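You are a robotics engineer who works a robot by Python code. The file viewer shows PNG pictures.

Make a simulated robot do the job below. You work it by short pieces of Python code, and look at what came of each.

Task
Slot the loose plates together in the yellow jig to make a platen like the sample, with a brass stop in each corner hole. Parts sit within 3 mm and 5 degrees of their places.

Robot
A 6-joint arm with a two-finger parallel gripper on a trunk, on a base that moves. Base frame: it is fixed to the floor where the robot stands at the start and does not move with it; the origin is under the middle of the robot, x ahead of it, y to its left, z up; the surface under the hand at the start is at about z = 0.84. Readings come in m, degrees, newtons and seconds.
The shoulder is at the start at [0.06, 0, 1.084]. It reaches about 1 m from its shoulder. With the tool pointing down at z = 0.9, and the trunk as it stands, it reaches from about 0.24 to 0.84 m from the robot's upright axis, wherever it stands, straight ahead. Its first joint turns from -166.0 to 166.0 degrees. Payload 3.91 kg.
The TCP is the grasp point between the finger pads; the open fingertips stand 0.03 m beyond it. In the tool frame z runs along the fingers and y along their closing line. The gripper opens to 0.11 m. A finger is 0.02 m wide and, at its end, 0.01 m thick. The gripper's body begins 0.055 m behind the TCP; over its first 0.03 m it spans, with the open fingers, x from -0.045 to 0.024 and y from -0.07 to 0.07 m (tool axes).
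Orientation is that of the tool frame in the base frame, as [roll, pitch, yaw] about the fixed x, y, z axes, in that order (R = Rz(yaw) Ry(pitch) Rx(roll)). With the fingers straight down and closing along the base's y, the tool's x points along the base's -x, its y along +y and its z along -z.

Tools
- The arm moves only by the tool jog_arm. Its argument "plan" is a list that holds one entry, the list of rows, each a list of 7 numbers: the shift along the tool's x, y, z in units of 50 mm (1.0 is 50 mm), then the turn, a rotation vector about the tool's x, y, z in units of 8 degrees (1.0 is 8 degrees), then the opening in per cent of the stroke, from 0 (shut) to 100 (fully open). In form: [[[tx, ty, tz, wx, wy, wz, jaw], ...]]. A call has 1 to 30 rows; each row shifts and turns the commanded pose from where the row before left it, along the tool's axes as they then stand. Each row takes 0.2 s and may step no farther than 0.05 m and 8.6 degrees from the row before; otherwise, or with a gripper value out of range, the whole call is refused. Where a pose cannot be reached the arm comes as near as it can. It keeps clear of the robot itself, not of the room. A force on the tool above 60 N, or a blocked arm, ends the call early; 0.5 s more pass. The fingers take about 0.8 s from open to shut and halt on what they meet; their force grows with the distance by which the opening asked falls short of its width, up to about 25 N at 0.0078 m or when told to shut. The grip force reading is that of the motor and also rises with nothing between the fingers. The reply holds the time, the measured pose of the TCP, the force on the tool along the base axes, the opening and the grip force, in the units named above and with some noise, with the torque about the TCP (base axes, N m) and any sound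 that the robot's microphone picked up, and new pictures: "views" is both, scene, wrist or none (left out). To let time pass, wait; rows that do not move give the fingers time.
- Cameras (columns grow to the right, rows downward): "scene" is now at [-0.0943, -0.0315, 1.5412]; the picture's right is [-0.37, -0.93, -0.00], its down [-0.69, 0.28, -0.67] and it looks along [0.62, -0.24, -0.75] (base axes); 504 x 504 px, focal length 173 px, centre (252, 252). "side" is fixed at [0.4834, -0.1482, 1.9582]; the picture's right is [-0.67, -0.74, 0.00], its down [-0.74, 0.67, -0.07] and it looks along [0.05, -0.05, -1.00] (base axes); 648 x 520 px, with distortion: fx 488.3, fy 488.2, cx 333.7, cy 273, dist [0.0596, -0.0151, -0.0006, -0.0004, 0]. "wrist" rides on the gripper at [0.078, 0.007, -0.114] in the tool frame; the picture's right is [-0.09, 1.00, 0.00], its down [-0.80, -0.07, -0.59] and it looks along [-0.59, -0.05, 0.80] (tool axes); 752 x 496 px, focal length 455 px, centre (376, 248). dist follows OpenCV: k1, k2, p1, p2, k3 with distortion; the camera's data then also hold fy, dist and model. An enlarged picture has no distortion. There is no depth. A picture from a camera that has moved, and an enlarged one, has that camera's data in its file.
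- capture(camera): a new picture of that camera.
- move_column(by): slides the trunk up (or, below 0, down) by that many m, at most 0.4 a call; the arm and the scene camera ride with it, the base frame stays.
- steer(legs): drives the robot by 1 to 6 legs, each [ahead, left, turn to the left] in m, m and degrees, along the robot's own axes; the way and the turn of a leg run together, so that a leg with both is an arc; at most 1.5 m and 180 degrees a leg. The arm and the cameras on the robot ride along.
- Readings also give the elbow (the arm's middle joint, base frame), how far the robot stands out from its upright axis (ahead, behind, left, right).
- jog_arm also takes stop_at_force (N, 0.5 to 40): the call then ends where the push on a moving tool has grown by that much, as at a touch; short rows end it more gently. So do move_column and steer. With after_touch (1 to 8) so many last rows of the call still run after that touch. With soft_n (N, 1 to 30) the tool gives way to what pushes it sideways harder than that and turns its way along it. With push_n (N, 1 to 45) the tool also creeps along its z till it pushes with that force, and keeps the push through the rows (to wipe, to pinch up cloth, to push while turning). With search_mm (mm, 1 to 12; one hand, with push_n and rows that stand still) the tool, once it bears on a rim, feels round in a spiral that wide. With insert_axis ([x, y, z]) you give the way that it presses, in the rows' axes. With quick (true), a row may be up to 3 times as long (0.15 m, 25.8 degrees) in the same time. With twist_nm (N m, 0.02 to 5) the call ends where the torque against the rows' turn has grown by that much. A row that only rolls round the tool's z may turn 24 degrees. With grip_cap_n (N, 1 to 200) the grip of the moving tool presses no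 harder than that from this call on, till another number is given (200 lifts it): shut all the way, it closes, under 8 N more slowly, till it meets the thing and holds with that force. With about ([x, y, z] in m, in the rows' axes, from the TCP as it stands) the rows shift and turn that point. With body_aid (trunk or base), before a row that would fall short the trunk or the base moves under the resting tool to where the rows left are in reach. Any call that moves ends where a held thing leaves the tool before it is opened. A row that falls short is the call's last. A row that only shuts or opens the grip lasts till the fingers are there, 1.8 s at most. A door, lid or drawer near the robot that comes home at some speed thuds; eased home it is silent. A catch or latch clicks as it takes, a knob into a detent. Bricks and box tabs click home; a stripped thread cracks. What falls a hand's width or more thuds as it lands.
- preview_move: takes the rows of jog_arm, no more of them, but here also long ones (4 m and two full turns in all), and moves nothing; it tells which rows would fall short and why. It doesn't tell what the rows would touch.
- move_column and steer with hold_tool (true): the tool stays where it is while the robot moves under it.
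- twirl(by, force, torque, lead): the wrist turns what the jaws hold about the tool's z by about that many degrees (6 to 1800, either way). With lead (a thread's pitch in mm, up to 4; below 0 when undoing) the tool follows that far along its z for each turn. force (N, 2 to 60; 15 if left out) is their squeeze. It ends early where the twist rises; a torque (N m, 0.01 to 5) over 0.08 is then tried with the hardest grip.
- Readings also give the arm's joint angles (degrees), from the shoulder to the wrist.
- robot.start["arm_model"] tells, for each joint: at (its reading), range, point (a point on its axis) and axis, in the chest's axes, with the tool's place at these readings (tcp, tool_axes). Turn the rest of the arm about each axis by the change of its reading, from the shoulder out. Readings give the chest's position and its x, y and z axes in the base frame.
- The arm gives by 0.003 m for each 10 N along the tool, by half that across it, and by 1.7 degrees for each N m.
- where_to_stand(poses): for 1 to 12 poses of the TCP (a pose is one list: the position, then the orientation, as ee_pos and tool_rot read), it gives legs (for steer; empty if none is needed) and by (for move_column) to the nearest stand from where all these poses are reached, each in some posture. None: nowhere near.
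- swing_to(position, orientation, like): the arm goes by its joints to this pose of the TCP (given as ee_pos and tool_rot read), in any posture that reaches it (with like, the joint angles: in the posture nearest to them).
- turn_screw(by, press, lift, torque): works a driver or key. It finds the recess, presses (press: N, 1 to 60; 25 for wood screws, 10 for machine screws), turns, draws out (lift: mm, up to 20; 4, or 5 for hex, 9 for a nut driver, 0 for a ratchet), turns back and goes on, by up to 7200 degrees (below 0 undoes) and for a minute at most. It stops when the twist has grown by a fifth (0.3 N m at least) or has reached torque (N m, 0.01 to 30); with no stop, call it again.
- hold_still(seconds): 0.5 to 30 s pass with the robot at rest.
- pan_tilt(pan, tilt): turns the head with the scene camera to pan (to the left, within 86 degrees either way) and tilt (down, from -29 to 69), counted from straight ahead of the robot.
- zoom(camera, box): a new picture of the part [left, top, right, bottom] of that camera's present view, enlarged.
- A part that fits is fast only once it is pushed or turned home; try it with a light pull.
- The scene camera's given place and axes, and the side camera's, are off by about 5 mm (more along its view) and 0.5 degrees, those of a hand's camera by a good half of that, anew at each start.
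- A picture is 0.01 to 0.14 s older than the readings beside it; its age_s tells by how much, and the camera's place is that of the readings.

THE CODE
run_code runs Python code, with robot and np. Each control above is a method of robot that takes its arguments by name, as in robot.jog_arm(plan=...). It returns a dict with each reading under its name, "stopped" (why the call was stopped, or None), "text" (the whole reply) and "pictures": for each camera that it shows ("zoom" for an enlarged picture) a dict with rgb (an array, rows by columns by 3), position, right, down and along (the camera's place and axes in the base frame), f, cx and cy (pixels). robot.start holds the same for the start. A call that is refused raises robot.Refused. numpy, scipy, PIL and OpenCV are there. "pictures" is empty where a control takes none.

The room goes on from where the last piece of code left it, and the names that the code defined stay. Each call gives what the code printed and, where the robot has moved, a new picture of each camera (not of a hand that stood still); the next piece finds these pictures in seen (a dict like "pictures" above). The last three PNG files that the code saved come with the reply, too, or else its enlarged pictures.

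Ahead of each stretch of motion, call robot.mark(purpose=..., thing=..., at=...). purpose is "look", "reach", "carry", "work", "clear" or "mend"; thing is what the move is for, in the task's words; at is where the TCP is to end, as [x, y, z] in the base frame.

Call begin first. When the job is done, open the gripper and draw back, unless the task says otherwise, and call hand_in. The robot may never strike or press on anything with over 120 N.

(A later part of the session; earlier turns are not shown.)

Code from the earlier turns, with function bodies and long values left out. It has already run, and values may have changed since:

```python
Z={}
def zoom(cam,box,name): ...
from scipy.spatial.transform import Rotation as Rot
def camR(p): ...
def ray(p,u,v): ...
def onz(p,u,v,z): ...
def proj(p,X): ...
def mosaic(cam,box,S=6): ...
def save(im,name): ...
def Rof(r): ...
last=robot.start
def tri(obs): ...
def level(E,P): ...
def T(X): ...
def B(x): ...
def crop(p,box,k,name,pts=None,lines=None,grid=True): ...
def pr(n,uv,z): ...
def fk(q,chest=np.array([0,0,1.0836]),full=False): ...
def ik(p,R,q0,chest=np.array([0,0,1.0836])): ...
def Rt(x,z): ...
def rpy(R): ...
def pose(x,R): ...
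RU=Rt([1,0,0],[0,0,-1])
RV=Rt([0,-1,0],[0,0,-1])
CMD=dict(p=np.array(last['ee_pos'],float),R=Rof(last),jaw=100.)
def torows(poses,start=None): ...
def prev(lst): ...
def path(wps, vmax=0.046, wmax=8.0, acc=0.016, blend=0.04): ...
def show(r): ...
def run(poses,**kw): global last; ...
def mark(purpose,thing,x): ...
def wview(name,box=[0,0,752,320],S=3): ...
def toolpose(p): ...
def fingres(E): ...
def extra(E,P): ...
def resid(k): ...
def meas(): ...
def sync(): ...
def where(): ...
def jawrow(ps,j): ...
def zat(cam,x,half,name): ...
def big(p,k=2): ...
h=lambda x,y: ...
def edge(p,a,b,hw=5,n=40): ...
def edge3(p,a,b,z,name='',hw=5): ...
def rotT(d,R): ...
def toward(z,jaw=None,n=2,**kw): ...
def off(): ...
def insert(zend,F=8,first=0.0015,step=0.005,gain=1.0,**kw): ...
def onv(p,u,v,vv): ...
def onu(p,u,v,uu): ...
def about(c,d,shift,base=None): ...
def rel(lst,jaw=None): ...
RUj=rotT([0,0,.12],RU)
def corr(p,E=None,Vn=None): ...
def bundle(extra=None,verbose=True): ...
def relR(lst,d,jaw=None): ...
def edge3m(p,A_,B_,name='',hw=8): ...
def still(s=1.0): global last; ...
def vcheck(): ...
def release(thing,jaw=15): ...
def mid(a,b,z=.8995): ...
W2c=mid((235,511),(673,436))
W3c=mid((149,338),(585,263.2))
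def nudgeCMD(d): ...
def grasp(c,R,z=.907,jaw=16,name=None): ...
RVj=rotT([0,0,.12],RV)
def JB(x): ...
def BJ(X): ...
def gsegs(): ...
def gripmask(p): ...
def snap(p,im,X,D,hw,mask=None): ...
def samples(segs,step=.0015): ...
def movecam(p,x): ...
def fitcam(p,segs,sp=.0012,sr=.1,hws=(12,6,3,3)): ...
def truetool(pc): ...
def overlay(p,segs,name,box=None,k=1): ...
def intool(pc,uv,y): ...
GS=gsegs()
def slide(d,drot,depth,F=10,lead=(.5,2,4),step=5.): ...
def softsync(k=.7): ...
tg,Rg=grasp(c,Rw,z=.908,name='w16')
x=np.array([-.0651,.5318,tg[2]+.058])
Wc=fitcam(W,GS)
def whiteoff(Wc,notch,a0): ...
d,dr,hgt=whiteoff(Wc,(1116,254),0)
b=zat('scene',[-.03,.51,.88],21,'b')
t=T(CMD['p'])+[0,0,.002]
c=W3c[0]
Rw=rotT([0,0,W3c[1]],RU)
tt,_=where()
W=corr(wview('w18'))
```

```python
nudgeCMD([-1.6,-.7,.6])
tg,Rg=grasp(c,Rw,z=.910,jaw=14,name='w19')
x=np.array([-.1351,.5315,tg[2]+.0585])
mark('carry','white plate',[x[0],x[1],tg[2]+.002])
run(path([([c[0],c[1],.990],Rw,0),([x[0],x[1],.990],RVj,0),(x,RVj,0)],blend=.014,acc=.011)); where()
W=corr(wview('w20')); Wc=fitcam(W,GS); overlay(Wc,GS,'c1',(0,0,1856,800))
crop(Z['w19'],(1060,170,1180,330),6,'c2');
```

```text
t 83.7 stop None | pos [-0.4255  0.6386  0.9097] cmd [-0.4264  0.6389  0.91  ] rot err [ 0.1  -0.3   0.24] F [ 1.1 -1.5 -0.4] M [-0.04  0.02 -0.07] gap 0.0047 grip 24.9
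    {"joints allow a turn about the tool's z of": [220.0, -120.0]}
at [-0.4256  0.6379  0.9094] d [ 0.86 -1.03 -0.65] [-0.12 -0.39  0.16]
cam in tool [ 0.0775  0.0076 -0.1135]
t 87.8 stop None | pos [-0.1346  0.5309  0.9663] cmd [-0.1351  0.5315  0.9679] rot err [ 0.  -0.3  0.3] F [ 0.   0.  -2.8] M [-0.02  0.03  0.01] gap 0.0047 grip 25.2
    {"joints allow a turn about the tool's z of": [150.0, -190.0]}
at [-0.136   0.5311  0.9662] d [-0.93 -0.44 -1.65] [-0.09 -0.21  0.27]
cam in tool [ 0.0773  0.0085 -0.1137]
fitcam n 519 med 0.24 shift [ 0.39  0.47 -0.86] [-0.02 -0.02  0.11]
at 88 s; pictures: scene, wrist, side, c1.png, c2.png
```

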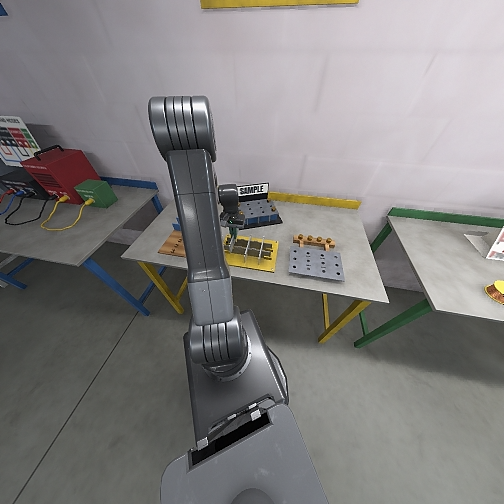

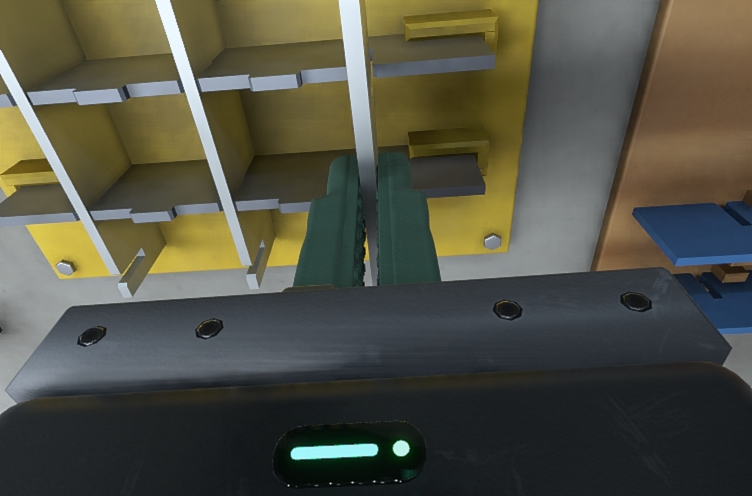

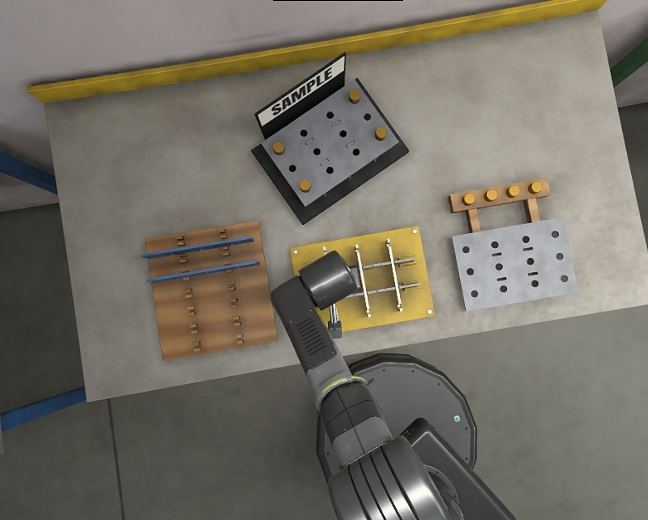

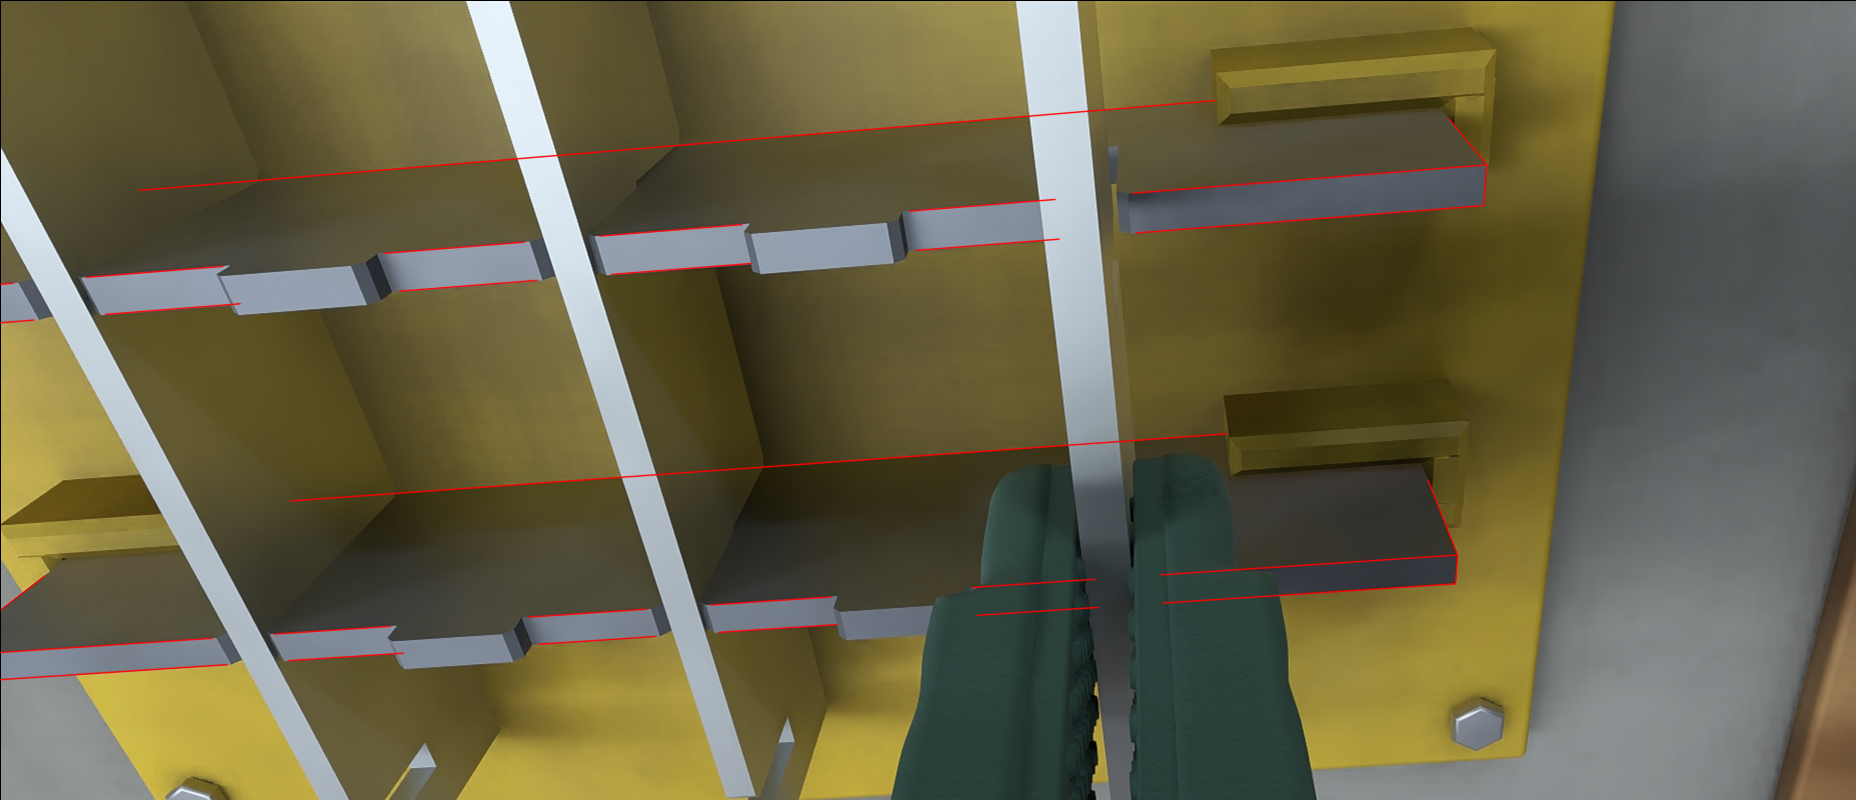

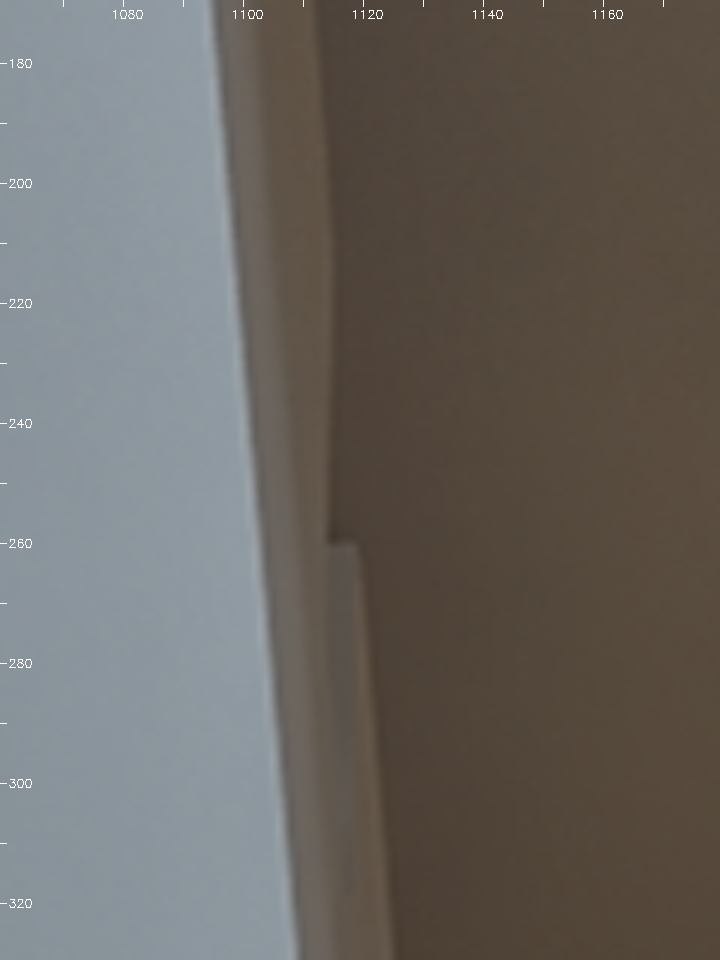

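```python
d,dr,hgt=whiteoff(Wc,(1118,260),-70)
assert np.abs(d).max()<3 and hgt>52
mark('work','white plate',[-.1351,.5315,.911])
r=slide(d*.7,dr*.7,hgt+4)
b=zat('scene',[-.09,.51,.88],21,'b'); save(big(b),'c3')
```

```text
x0 -0.0009778154978784814 bottom centre [-70.3979   1.2263  54.4783] rot [-0.1043 -0.2391  0.3747]
t 91.0 stop None | pos [-0.1328  0.5311  0.9116] cmd [-0.1348  0.5306  0.9094] rot err [ 0.03 -0.07  0.26] F [-3.3 -1.7  5.1] M [-0.03 -0.02 -0.06] gap 0.0047 grip 24.7
    {"joints allow a turn about the tool's z of": [150.0, -190.0]}
at [-0.1345  0.5305  0.9104] d [ 0.33 -0.18  1.07] [-0.1  -0.04  0.17]
at 91 s; pictures: scene, wrist, side, c3.png
```

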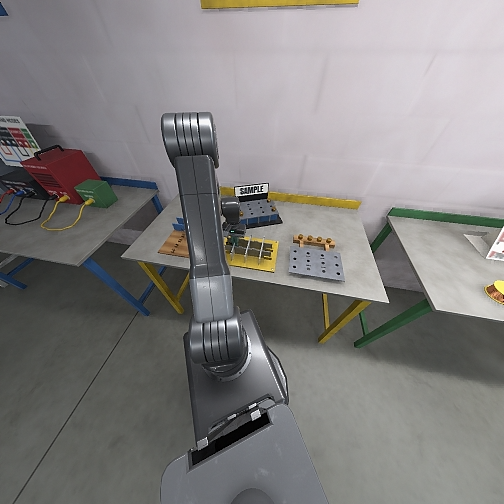

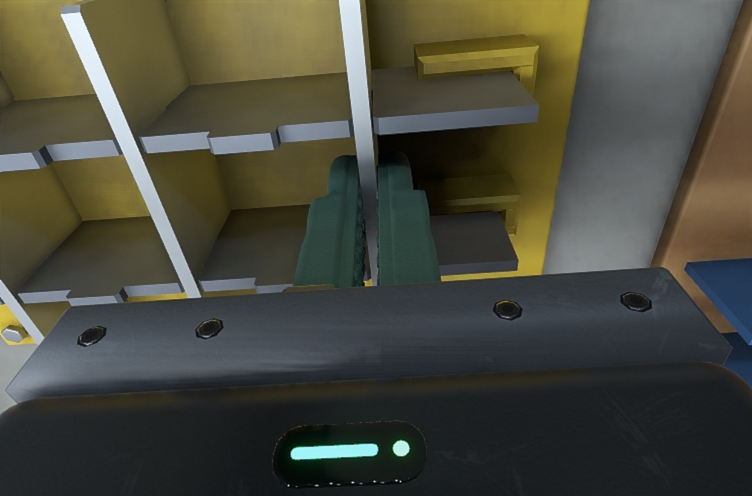

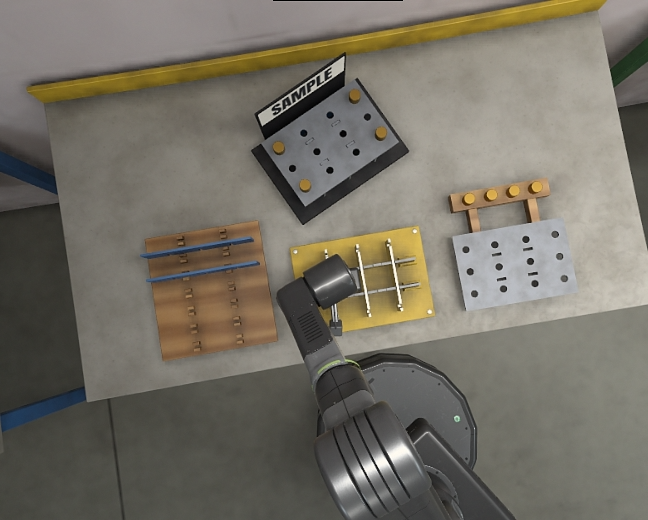

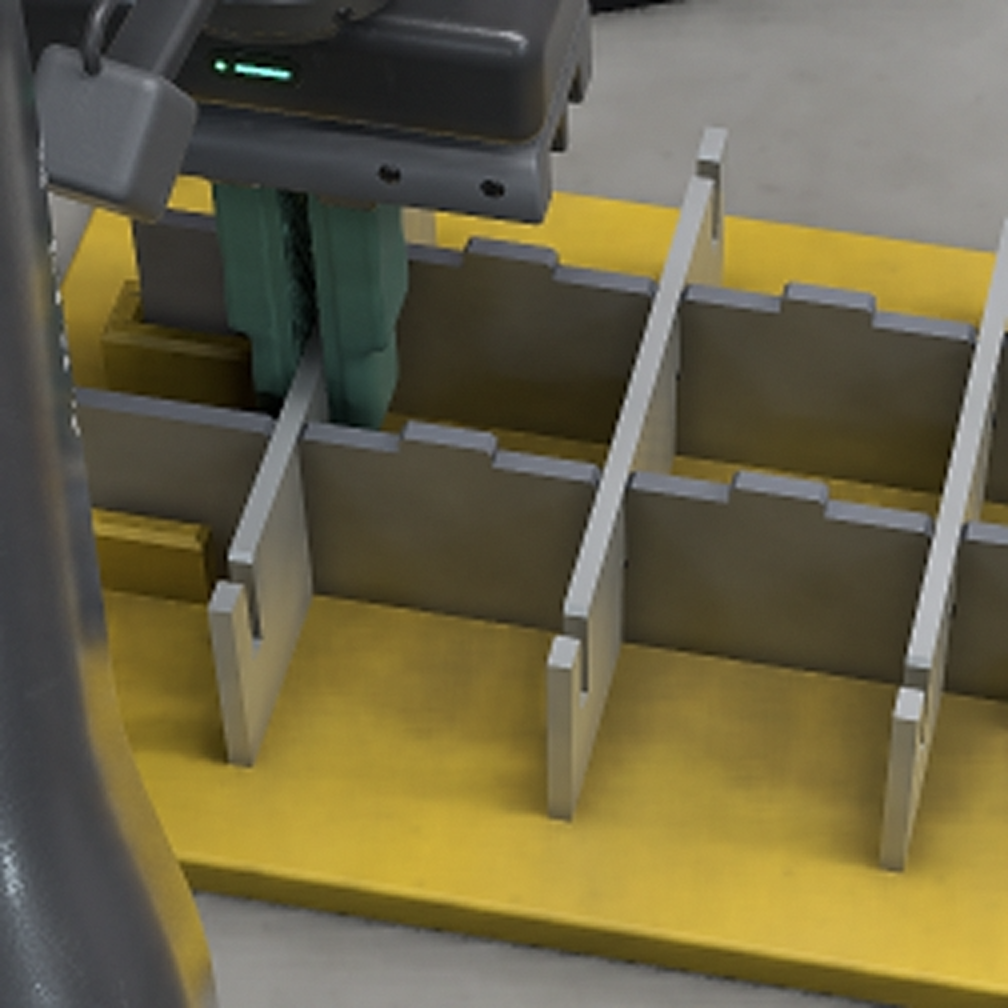

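```python
t=T(CMD['p'])+[0,0,.002]; mark('clear','white plate',t+[0,0,.04]); run(rel([(-.4,0,2)],16))
c=np.array([-.4112-.017,.6663]); Rw=rotT([0,0,-.1],RU)
mark('reach','blue plate',[c[0],c[1],.900])
run(path([(t+[0,0,.055],None,16),([c[0],c[1],.968],Rw,16),([c[0],c[1],.938],Rw,16)],blend=.022,acc=.012)); tt,_=where()
W=corr(wview('w21')); save(W['rgb'][:,500:1750],'c1')
for v_,n in [(.6688,'B2 back'),(.6638,'B2 front')]: edge3m(W,[-.375,v_,.8995],[-.415,v_,.8995],n,14)
Z['m_jig4']=mosaic('side',[280,215,445,345]); Z['m_jig4']['cam']='side'; save(Z['m_jig4'],'c2')
```

```text
t 91.8 stop None | pos [-0.1324  0.5306  0.9105] cmd [-0.1352  0.5306  0.9114] rot err [-0.07 -0.07  0.26] F [ 0.   0.7 -0.3] M [ 0.    0.   -0.03] gap 0.0177 grip 0.0
    {"joints allow a turn about the tool's z of": [150.0, -190.0]}
t 95.7 stop None | pos [-0.4271  0.6662  0.9368] cmd [-0.4282  0.6663  0.938 ] rot err [ 0.3  -0.3   0.12] F [ 0.3 -0.1  0. ] M [ 0.01 -0.02  0.04] gap 0.0177 grip 0.1
    {"joints allow a turn about the tool's z of": [220.0, -120.0]}
at [-0.4277  0.6658  0.9372] d [ 0.53 -0.51 -0.79] [ 0.23 -0.24 -0.02]
cam in tool [ 0.0772  0.0076 -0.114 ]
B2 back [-0.375   0.6682] [-0.415   0.6684] yaw -0.21 fit 0.03
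B2 front [-0.375   0.6631] [-0.415   0.6632] yaw -0.21 fit 0.03
at 96 s; pictures: scene, wrist, side, c1.png, c2.png
```

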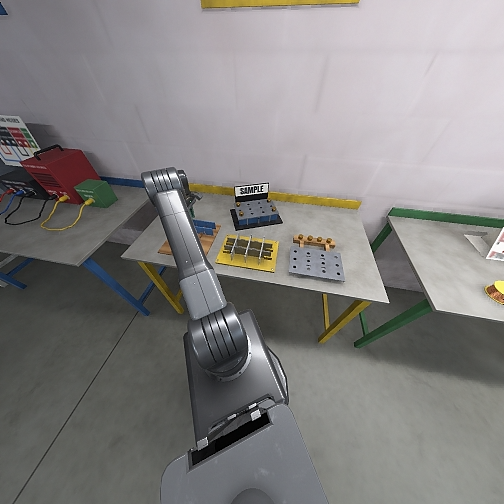

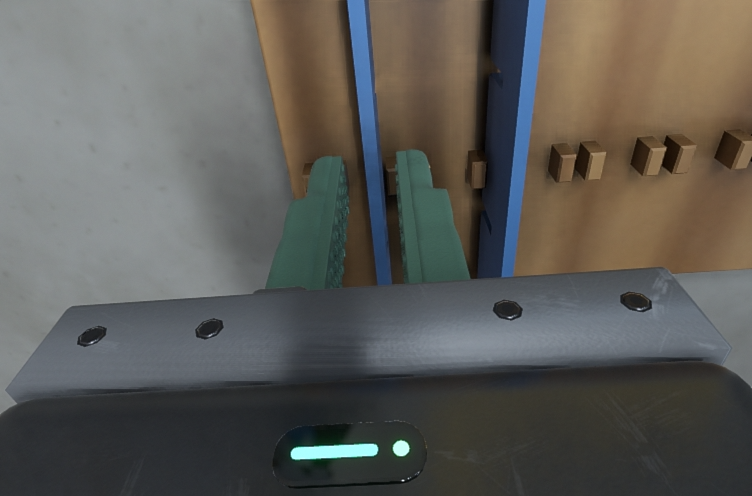

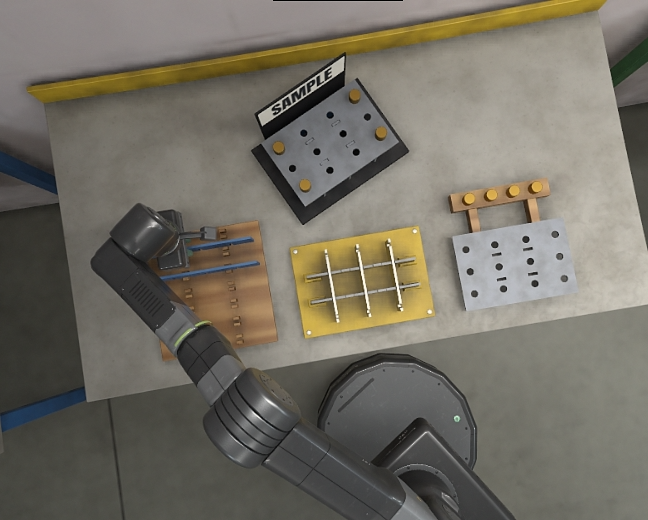

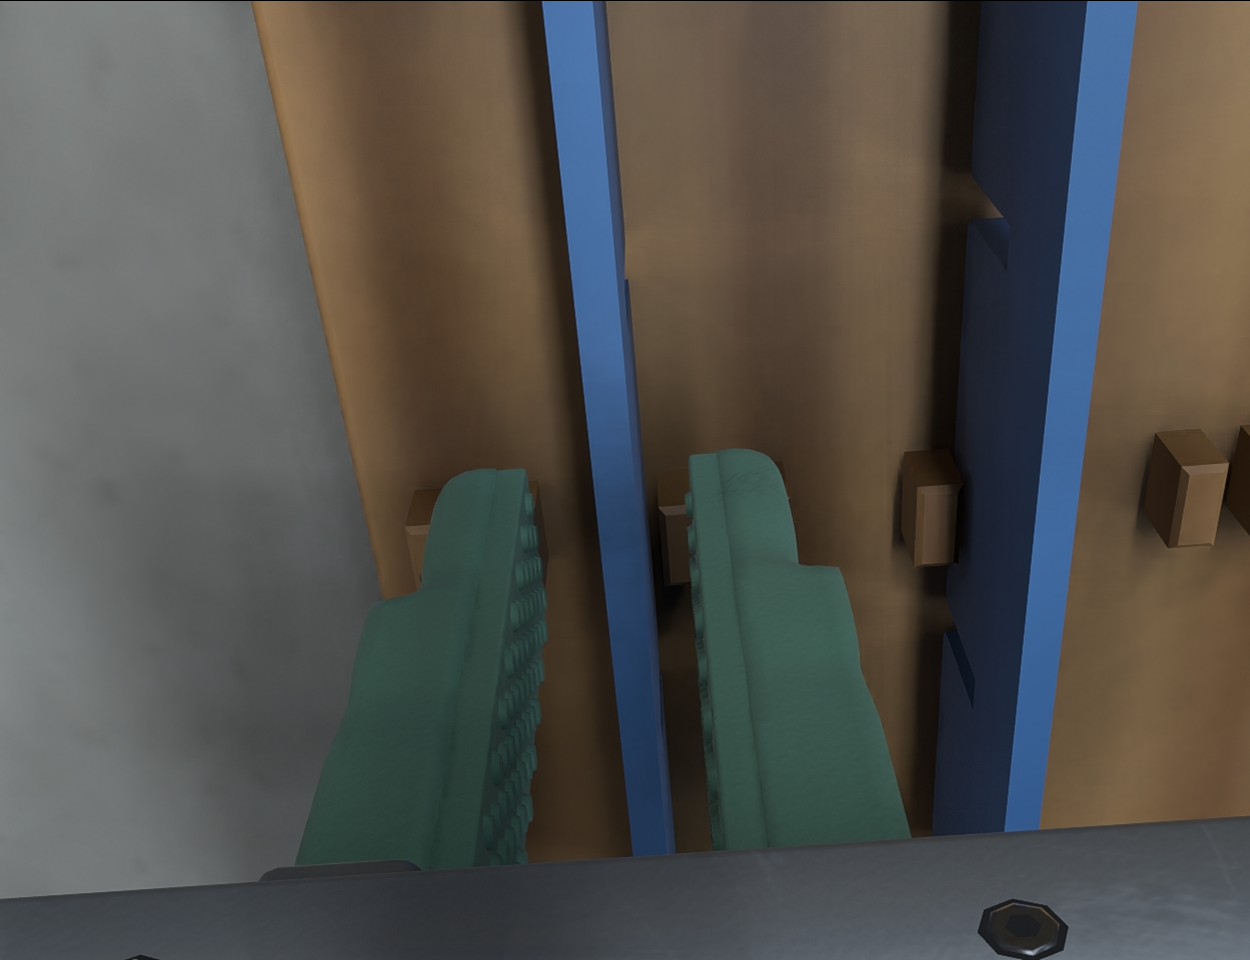

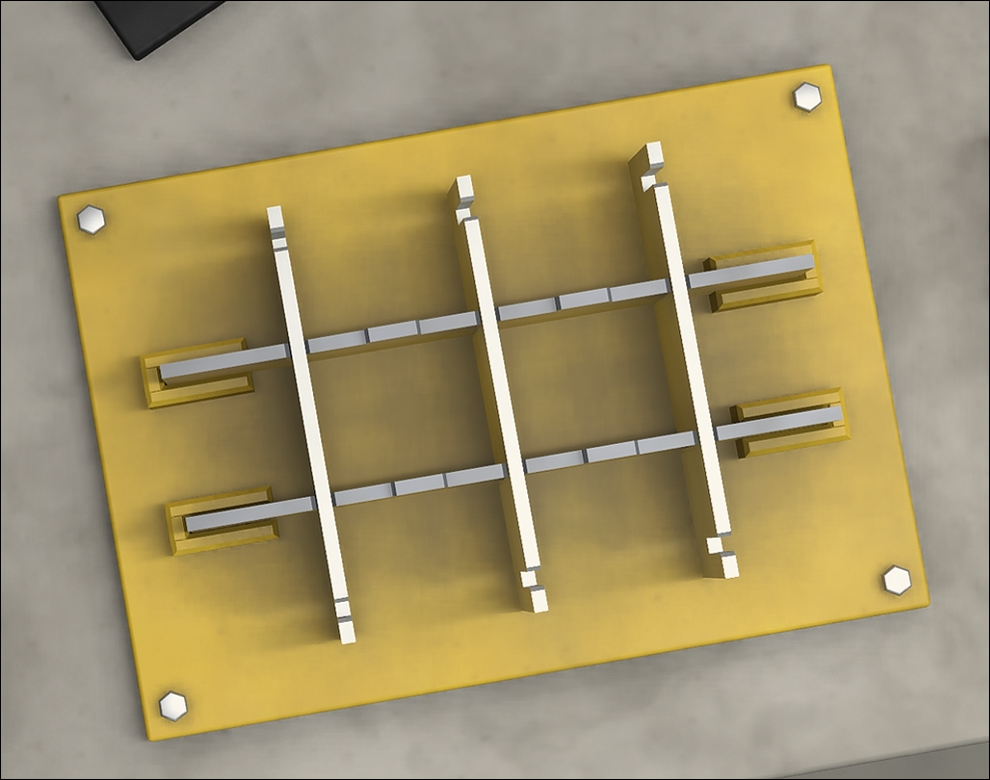

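```python
JO=np.array([-.0643,.5313,.8508]); GS=gsegs()
Jc=fitcam(corr(Z['m_jig4']),GS,hws=(4,3))
for uv in [(273.5,207.5),(463,176.5),(653,143),(349,642),(542,610),(732,576),(278,231),(282,252),(466,197),(472,222),(341,597),(346,621)]: print(BJ(onz(Jc,*uv,JO[2]+.05)).round(2))
softsync(.5)
tg,Rg=grasp(c,Rw,z=.901,jaw=16,name='w22')
x=np.array([JO[0]-.017,JO[1]+.0675,tg[2]+.061])
mark('carry','blue plate',[x[0],x[1],tg[2]+.002])
run(path([([c[0],c[1],.982],Rw,0),([x[0],x[1],.982],RUj,0),(x,RUj,0)],blend=.014,acc=.010)); where()
W=corr(wview('w23')); save(W['rgb'][:,400:2256],'c1')
b=zat('scene',[-.03,.60,.92],27,'b'); save(big(b),'c3')
crop(Z['w22'],(1060,250,1180,410),6,'c2');
```

```text
fitcam n 728 med 0.14 shift [0.01 0.39 0.24] [-0.07 -0.    0.12]
[-69.73  79.89  50.  ]
[ 0.07 79.43 50.  ]
[70.31 79.84 50.  ]
[-69.33 -79.61  50.  ]
[  1.09 -80.03  50.  ]
[ 70.68 -79.57  50.  ]
[-69.56  71.16  50.  ]
[-69.42  63.36  50.  ]
[-0.15 71.86 50.  ]
[ 0.43 62.5  50.  ]
[-69.43 -63.22  50.  ]
[-69.12 -72.01  50.  ]
t 98.3 stop None | pos [-0.4262  0.6661  0.8987] cmd [-0.4282  0.6663  0.901 ] rot err [-0.1   0.1   0.02] F [-0.3 -1.8  0.6] M [-0.04  0.29  0.06] gap 0.0047 grip 25.3
    {"joints allow a turn about the tool's z of": [220.0, -120.0]}
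at [-0.4274  0.6663  0.8986] d [ 0.83 -0.05 -2.37] [-0.21  0.11 -0.1 ]
cam in tool [ 0.0765  0.007  -0.1136]
t 102.3 stop None | pos [-0.0789  0.6015  0.9594] cmd [-0.0813  0.5988  0.9596] rot err [-0.3 -0.  -0.2] F [ 0.3  0.1 -4. ] M [-0.02  0.06  0.05] gap 0.0047 grip 25.3
    {"joints allow a turn about the tool's z of": [250.0, -90.0]}
at [-0.0799  0.6013  0.9596] d [1.44 2.52 0.  ] [-0.49 -0.01 -0.15]
cam in tool [ 0.0767  0.007  -0.114 ]
at 102 s; pictures: scene, wrist, side, c1.png, c3.png, c2.png
```

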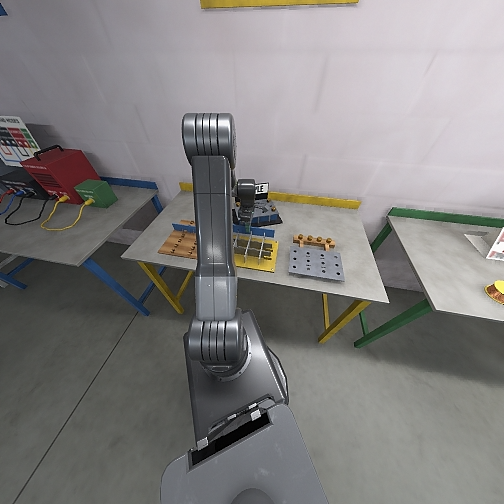

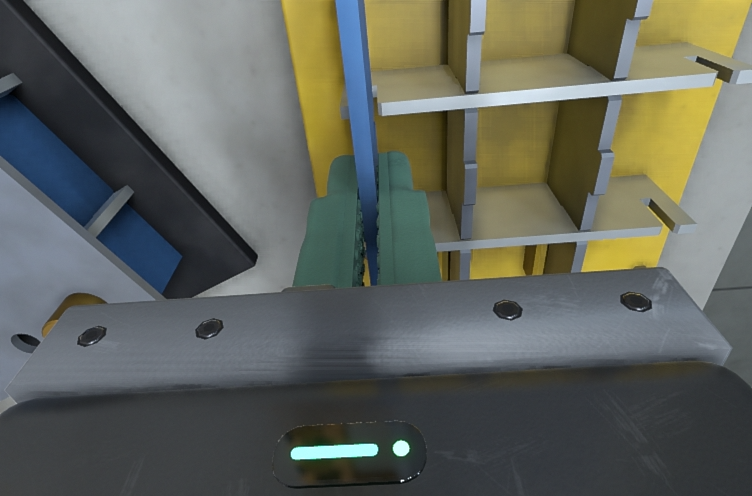

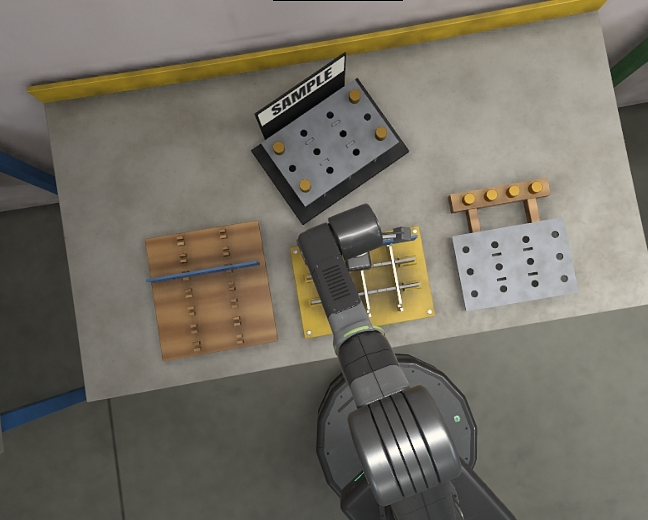

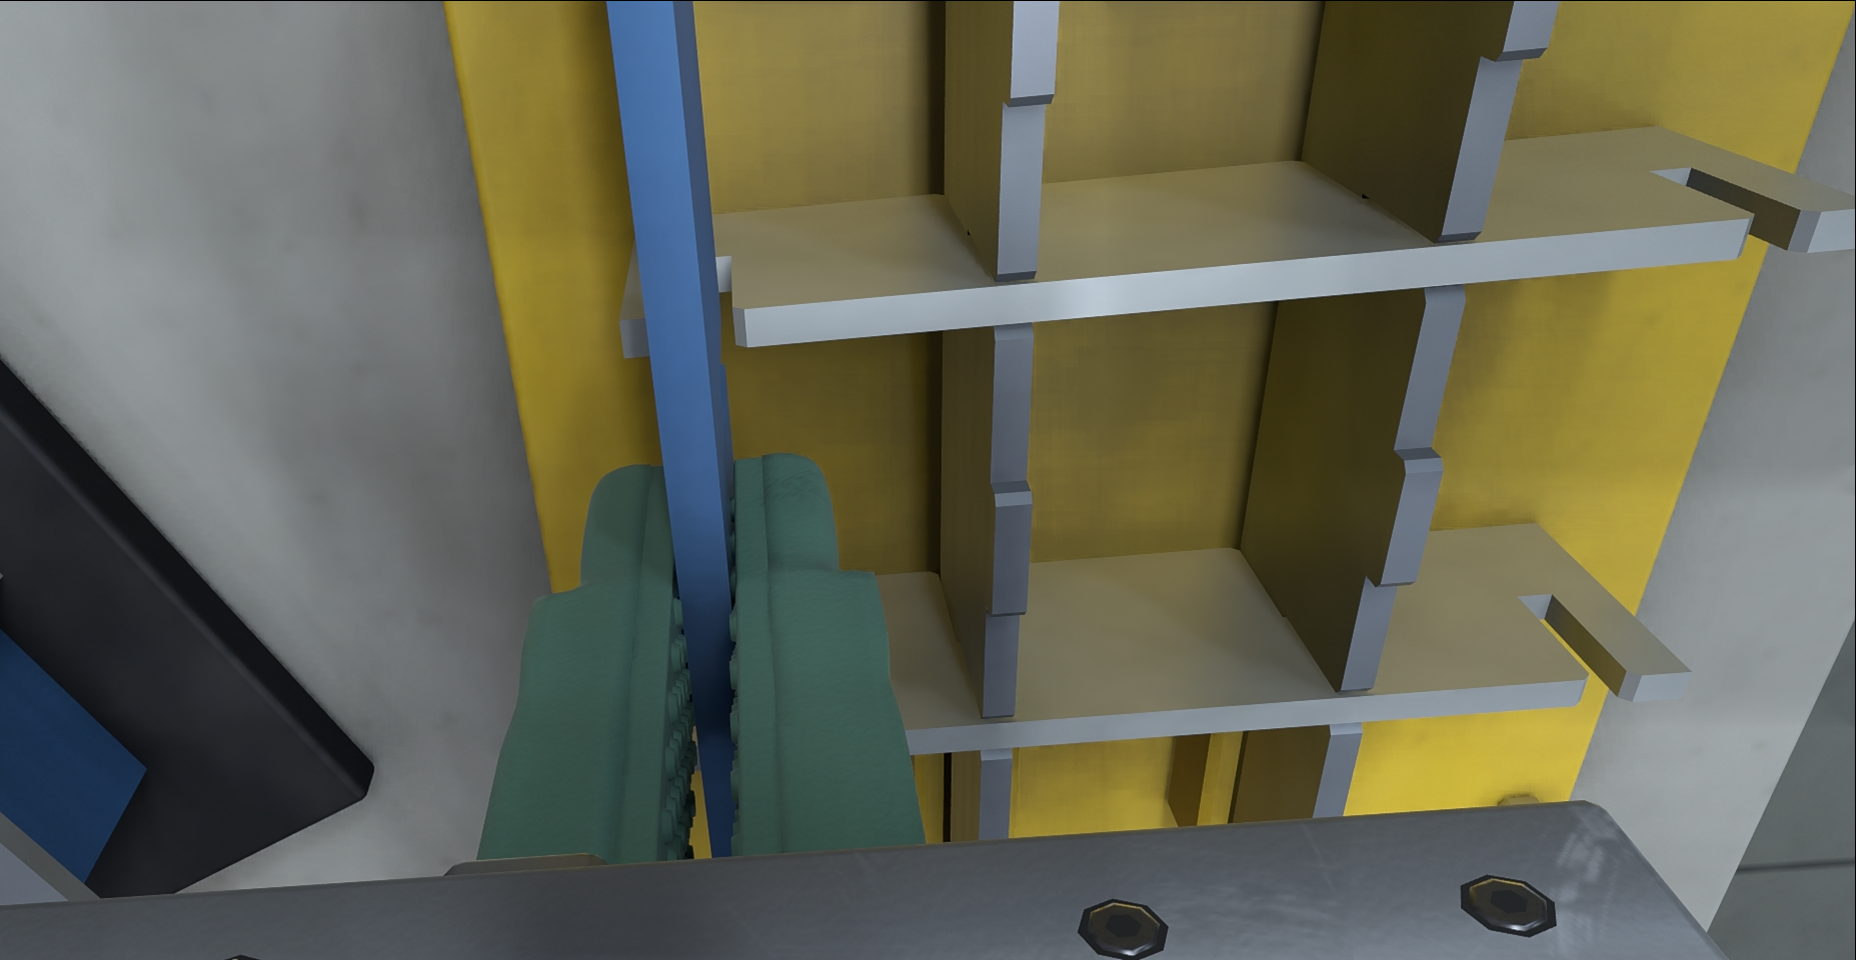

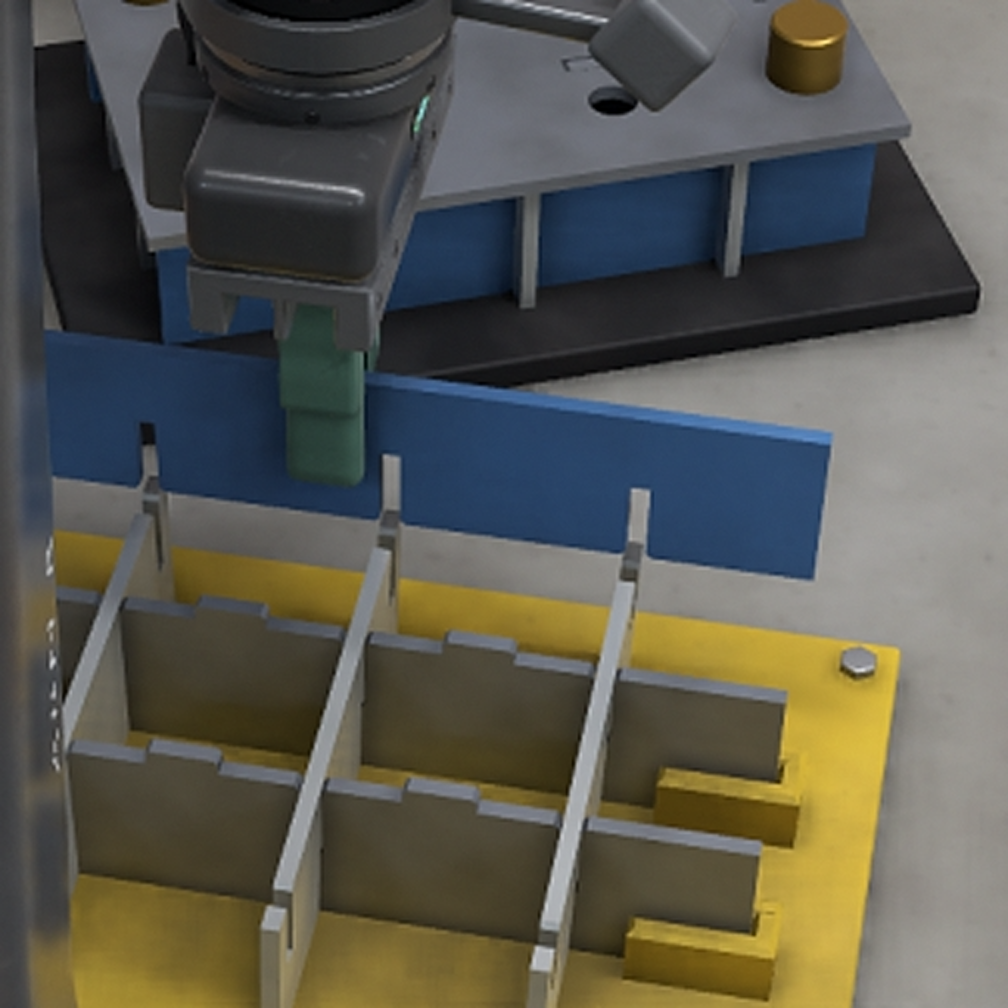

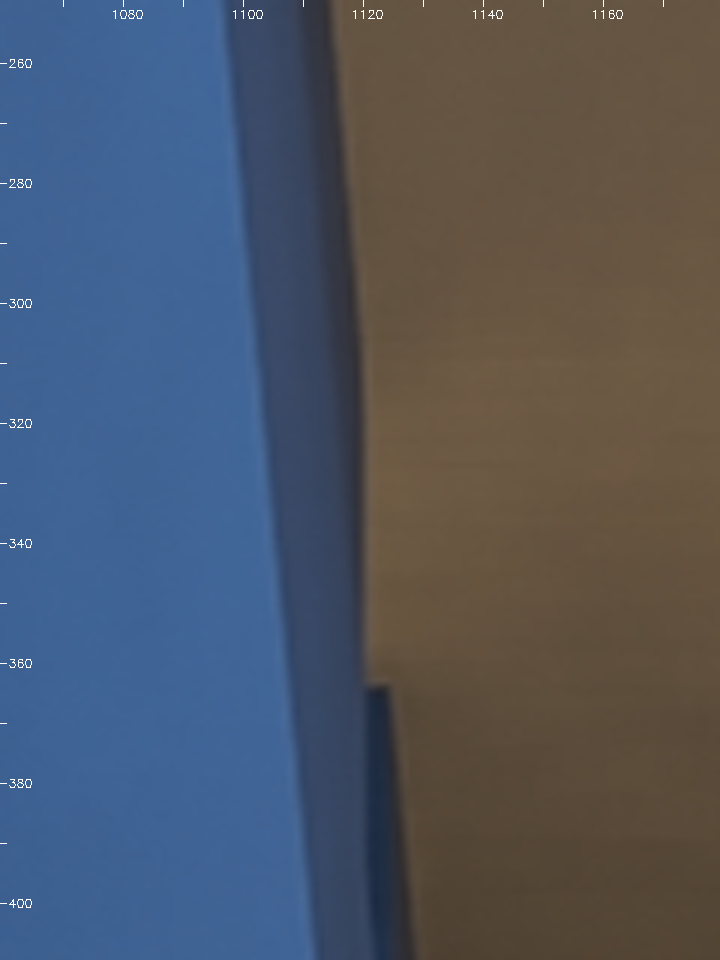

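```python
JY=0.06; JR=Rot.from_euler('z',JY,degrees=True).as_matrix(); RUj=rotT([0,0,JY],RU); RVj=rotT([0,0,JY],RV)
def topsegs():
    S=[]
    for b in (-28,28):
        for a0,a1 in [(-120,-75),(-65,-50),(-22,-5),(5,22),(50,65),(75,120)]:
            for s in (-2.5,2.5): S.append(((a0,b+s,50),(a1,b+s,50)))
    for a in (-69.6,0.5,70.4):
        for s in (-2.5,2.5):
            for b0,b1 in [(-63,-33),(-23,23),(33,63)]: S.append(((a+s,b0,50),(a+s,b1,50)))
    return [(JB(a),JB(b)) for a,b in S]
GS=gsegs(); TS=topsegs()
def blueoff(Wc,notch,b0):
    t,R=truetool(Wc); z0=tg[2]-.8493
    o,d=intool(Wc,notch,0); q=o+d*(z0-.0015-o[2])/d[2]; x0=q[0]+.0028
    e=[]
    for uv in edge(Wc,(1093,5),(1119,300),4)[:2]:
        o,d=intool(Wc,uv,0); e.append(BJ(t+R@(o+d*(z0-o[2])/d[2])))
    c=BJ(t+R@np.array([x0,0,z0])); rot=T(np.degrees(Rot.from_matrix(R@RUj.T).as_rotvec()))
    print('x0',x0,'bottom centre',c,'rot',rot,'bottom front edge',e,np.degrees((e[0][1]-e[1][1])/(e[0][0]-e[1][0]))); return np.array([.3-c[0],b0-c[1]]),-rot,c[2]
Wc=fitcam(W,TS); overlay(Wc,TS,'c1',(800,0,2256,860))
d,dr,hgt=blueoff(Wc,(1124,364),67.5)
Sc=fitcam(corr(Z['b']),GS,hws=(4,3,3))
vv=T(JB([0,67.5-d[1]-2.5,0]))[1]
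a_,b_,e=edge(Sc,h(60,477),h(810,581),3); A_,B_=BJ(B(onv(Sc,*a_,vv))),BJ(B(onv(Sc,*b_,vv))); print(A_,B_,np.degrees((B_[2]-A_[2])/(B_[0]-A_[0])))
a_,b_,e=edge(Sc,h(830,450),h(814,575),3); print('right end',BJ(B(onv(Sc,*b_,vv))))
```

```text
fitcam n 410 med 0.25 shift [ 0.79 -0.93 -1.05] [-0.04  0.09  0.02]
x0 0.017404456557996762 bottom centre [ 2.462  68.5259 58.5413] rot [-0.5248  0.0762 -0.0761] bottom front edge [array([39.6598, 66.0948, 58.5135]), array([ 7.2468, 66.1151, 58.5569])] -0.03592819756660209
fitcam n 569 med 0.01 shift [-0.03  0.05 -0.89] [ 0.01 -0.05  0.05]
[-94.5343  66.1249  57.7071] [121.221   65.899   58.3614] 0.17373771385125403
right end [121.9721  65.8982  60.4751]
at 102 s; pictures: c1.png
```

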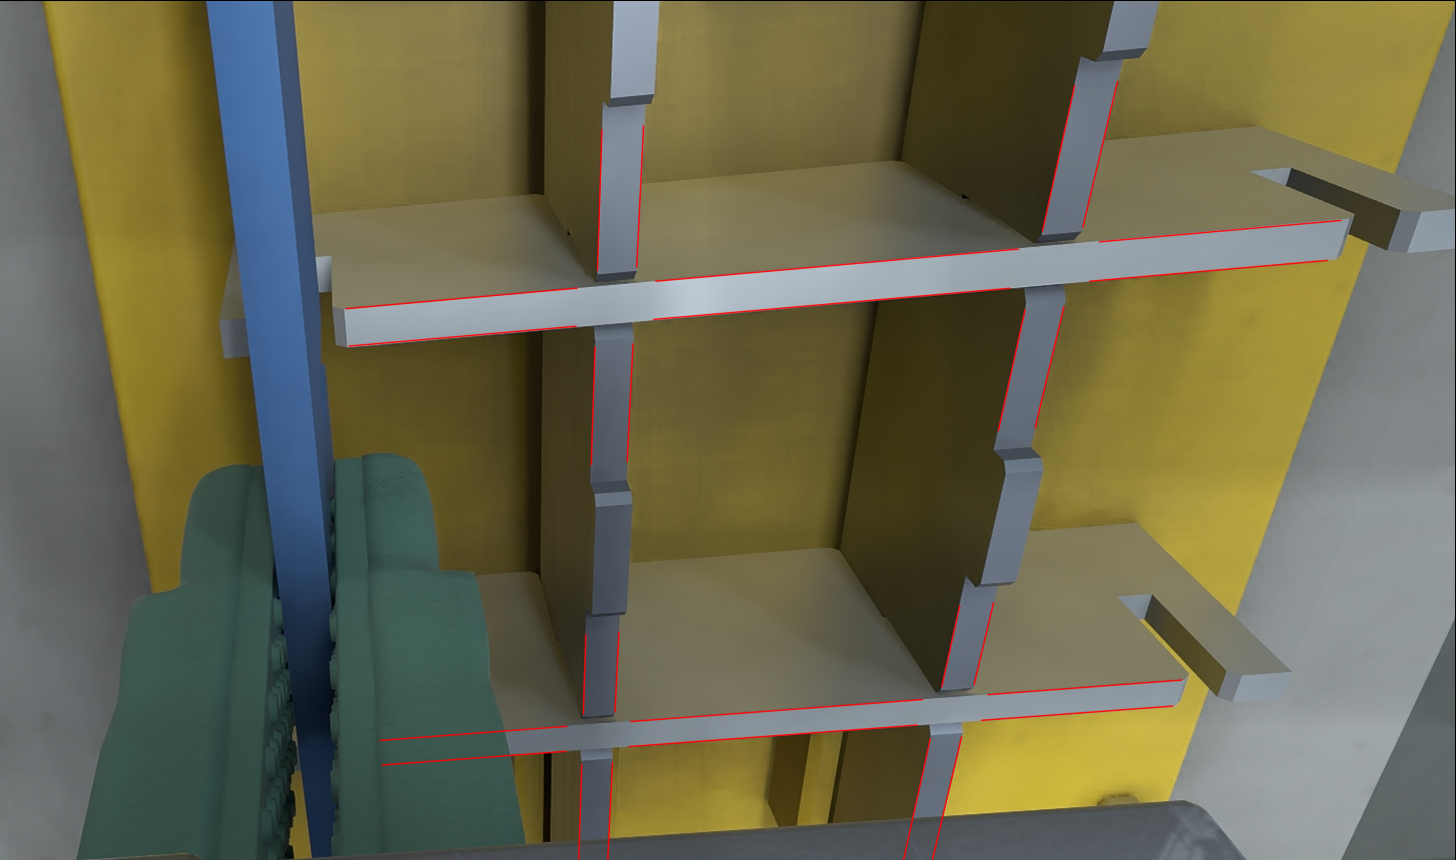

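```python
mark('work','blue plate',[x[0],x[1],.901])
run(relR([(-1.0,-.7,-2),(-1.7,-1.2,-4.5)],[.4,0,.05]))
W=corr(wview('w24')); Wc=fitcam(W,TS); d,dr,hgt=blueoff(Wc,(1124,364),67.5)
assert np.abs(d).max()<2 and hgt>51.5
r=slide(d*.6,dr*.6,hgt+4.5,F=12)
b=zat('scene',[-.03,.58,.89],27,'b'); save(big(b),'c3')
```

```text
t 103.0 stop None | pos [-0.0813  0.5988  0.9538] cmd [-0.083   0.5976  0.9551] rot err [ 0.   -0.1   0.25] F [-1.3 -0.1 -4.1] M [-0.01  0.1  -0.02] gap 0.0047 grip 25.2
    {"joints allow a turn about the tool's z of": [250.0, -90.0]}
cam in tool [ 0.0773  0.0074 -0.1135]
fitcam n 402 med 0.25 shift [-0.42  0.03 -0.57] [-0.03  0.14  0.09]
x0 0.017404456557996707 bottom centre [-0.3647 67.3548 52.9794] rot [ 0.2129 -0.0515  0.289 ] bottom front edge [array([36.8478, 65.1591, 53.0045]), array([ 4.4354, 64.9678, 52.9748])] 0.3380971219081155
t 106.6 stop stopped in row 14: the force on the tool changed by as much as was asked; the commanded pose now lies on the row's line, as far along as the tool got | pos [-0.0807  0.599   0.9029] cmd [-0.0807  0.599   0.9029] rot err [0. 0. 0.] F [-0.5  1.2 -3.5] M [ 0.02  0.21 -0.04] gap 0.0047 grip 25.5
    {"joints allow a turn about the tool's z of": [250.0, -90.0], 'stopped in row 14': "the force on the tool changed by as much as was asked; the commanded pose now lies on the row's line, as far along as the tool got"}
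time: 106.6
ee_pos: [0.5476, -0.2559, 0.9029]
tool_rot: [-179.7, 0.0, -122.6]
force: [1.3, -0.2, -3.5]
ft_torque: [0.17, -0.13, -0.04]
finger_gap: 0.0047
grip_force: 25.5
joint angles: [20.9, 52.3, 0.0, 79.8, -0.1, 47.4, -78.4]
elbow: [0.3462, -0.1116, 1.3872]
joints allow a turn about the tool's z 
at [-0.0812  0.599   0.9017] d [-0.26 -0.01 -0.59] [0. 0. 0.]
at 107 s; pictures: scene, wrist, side, c3.png
```

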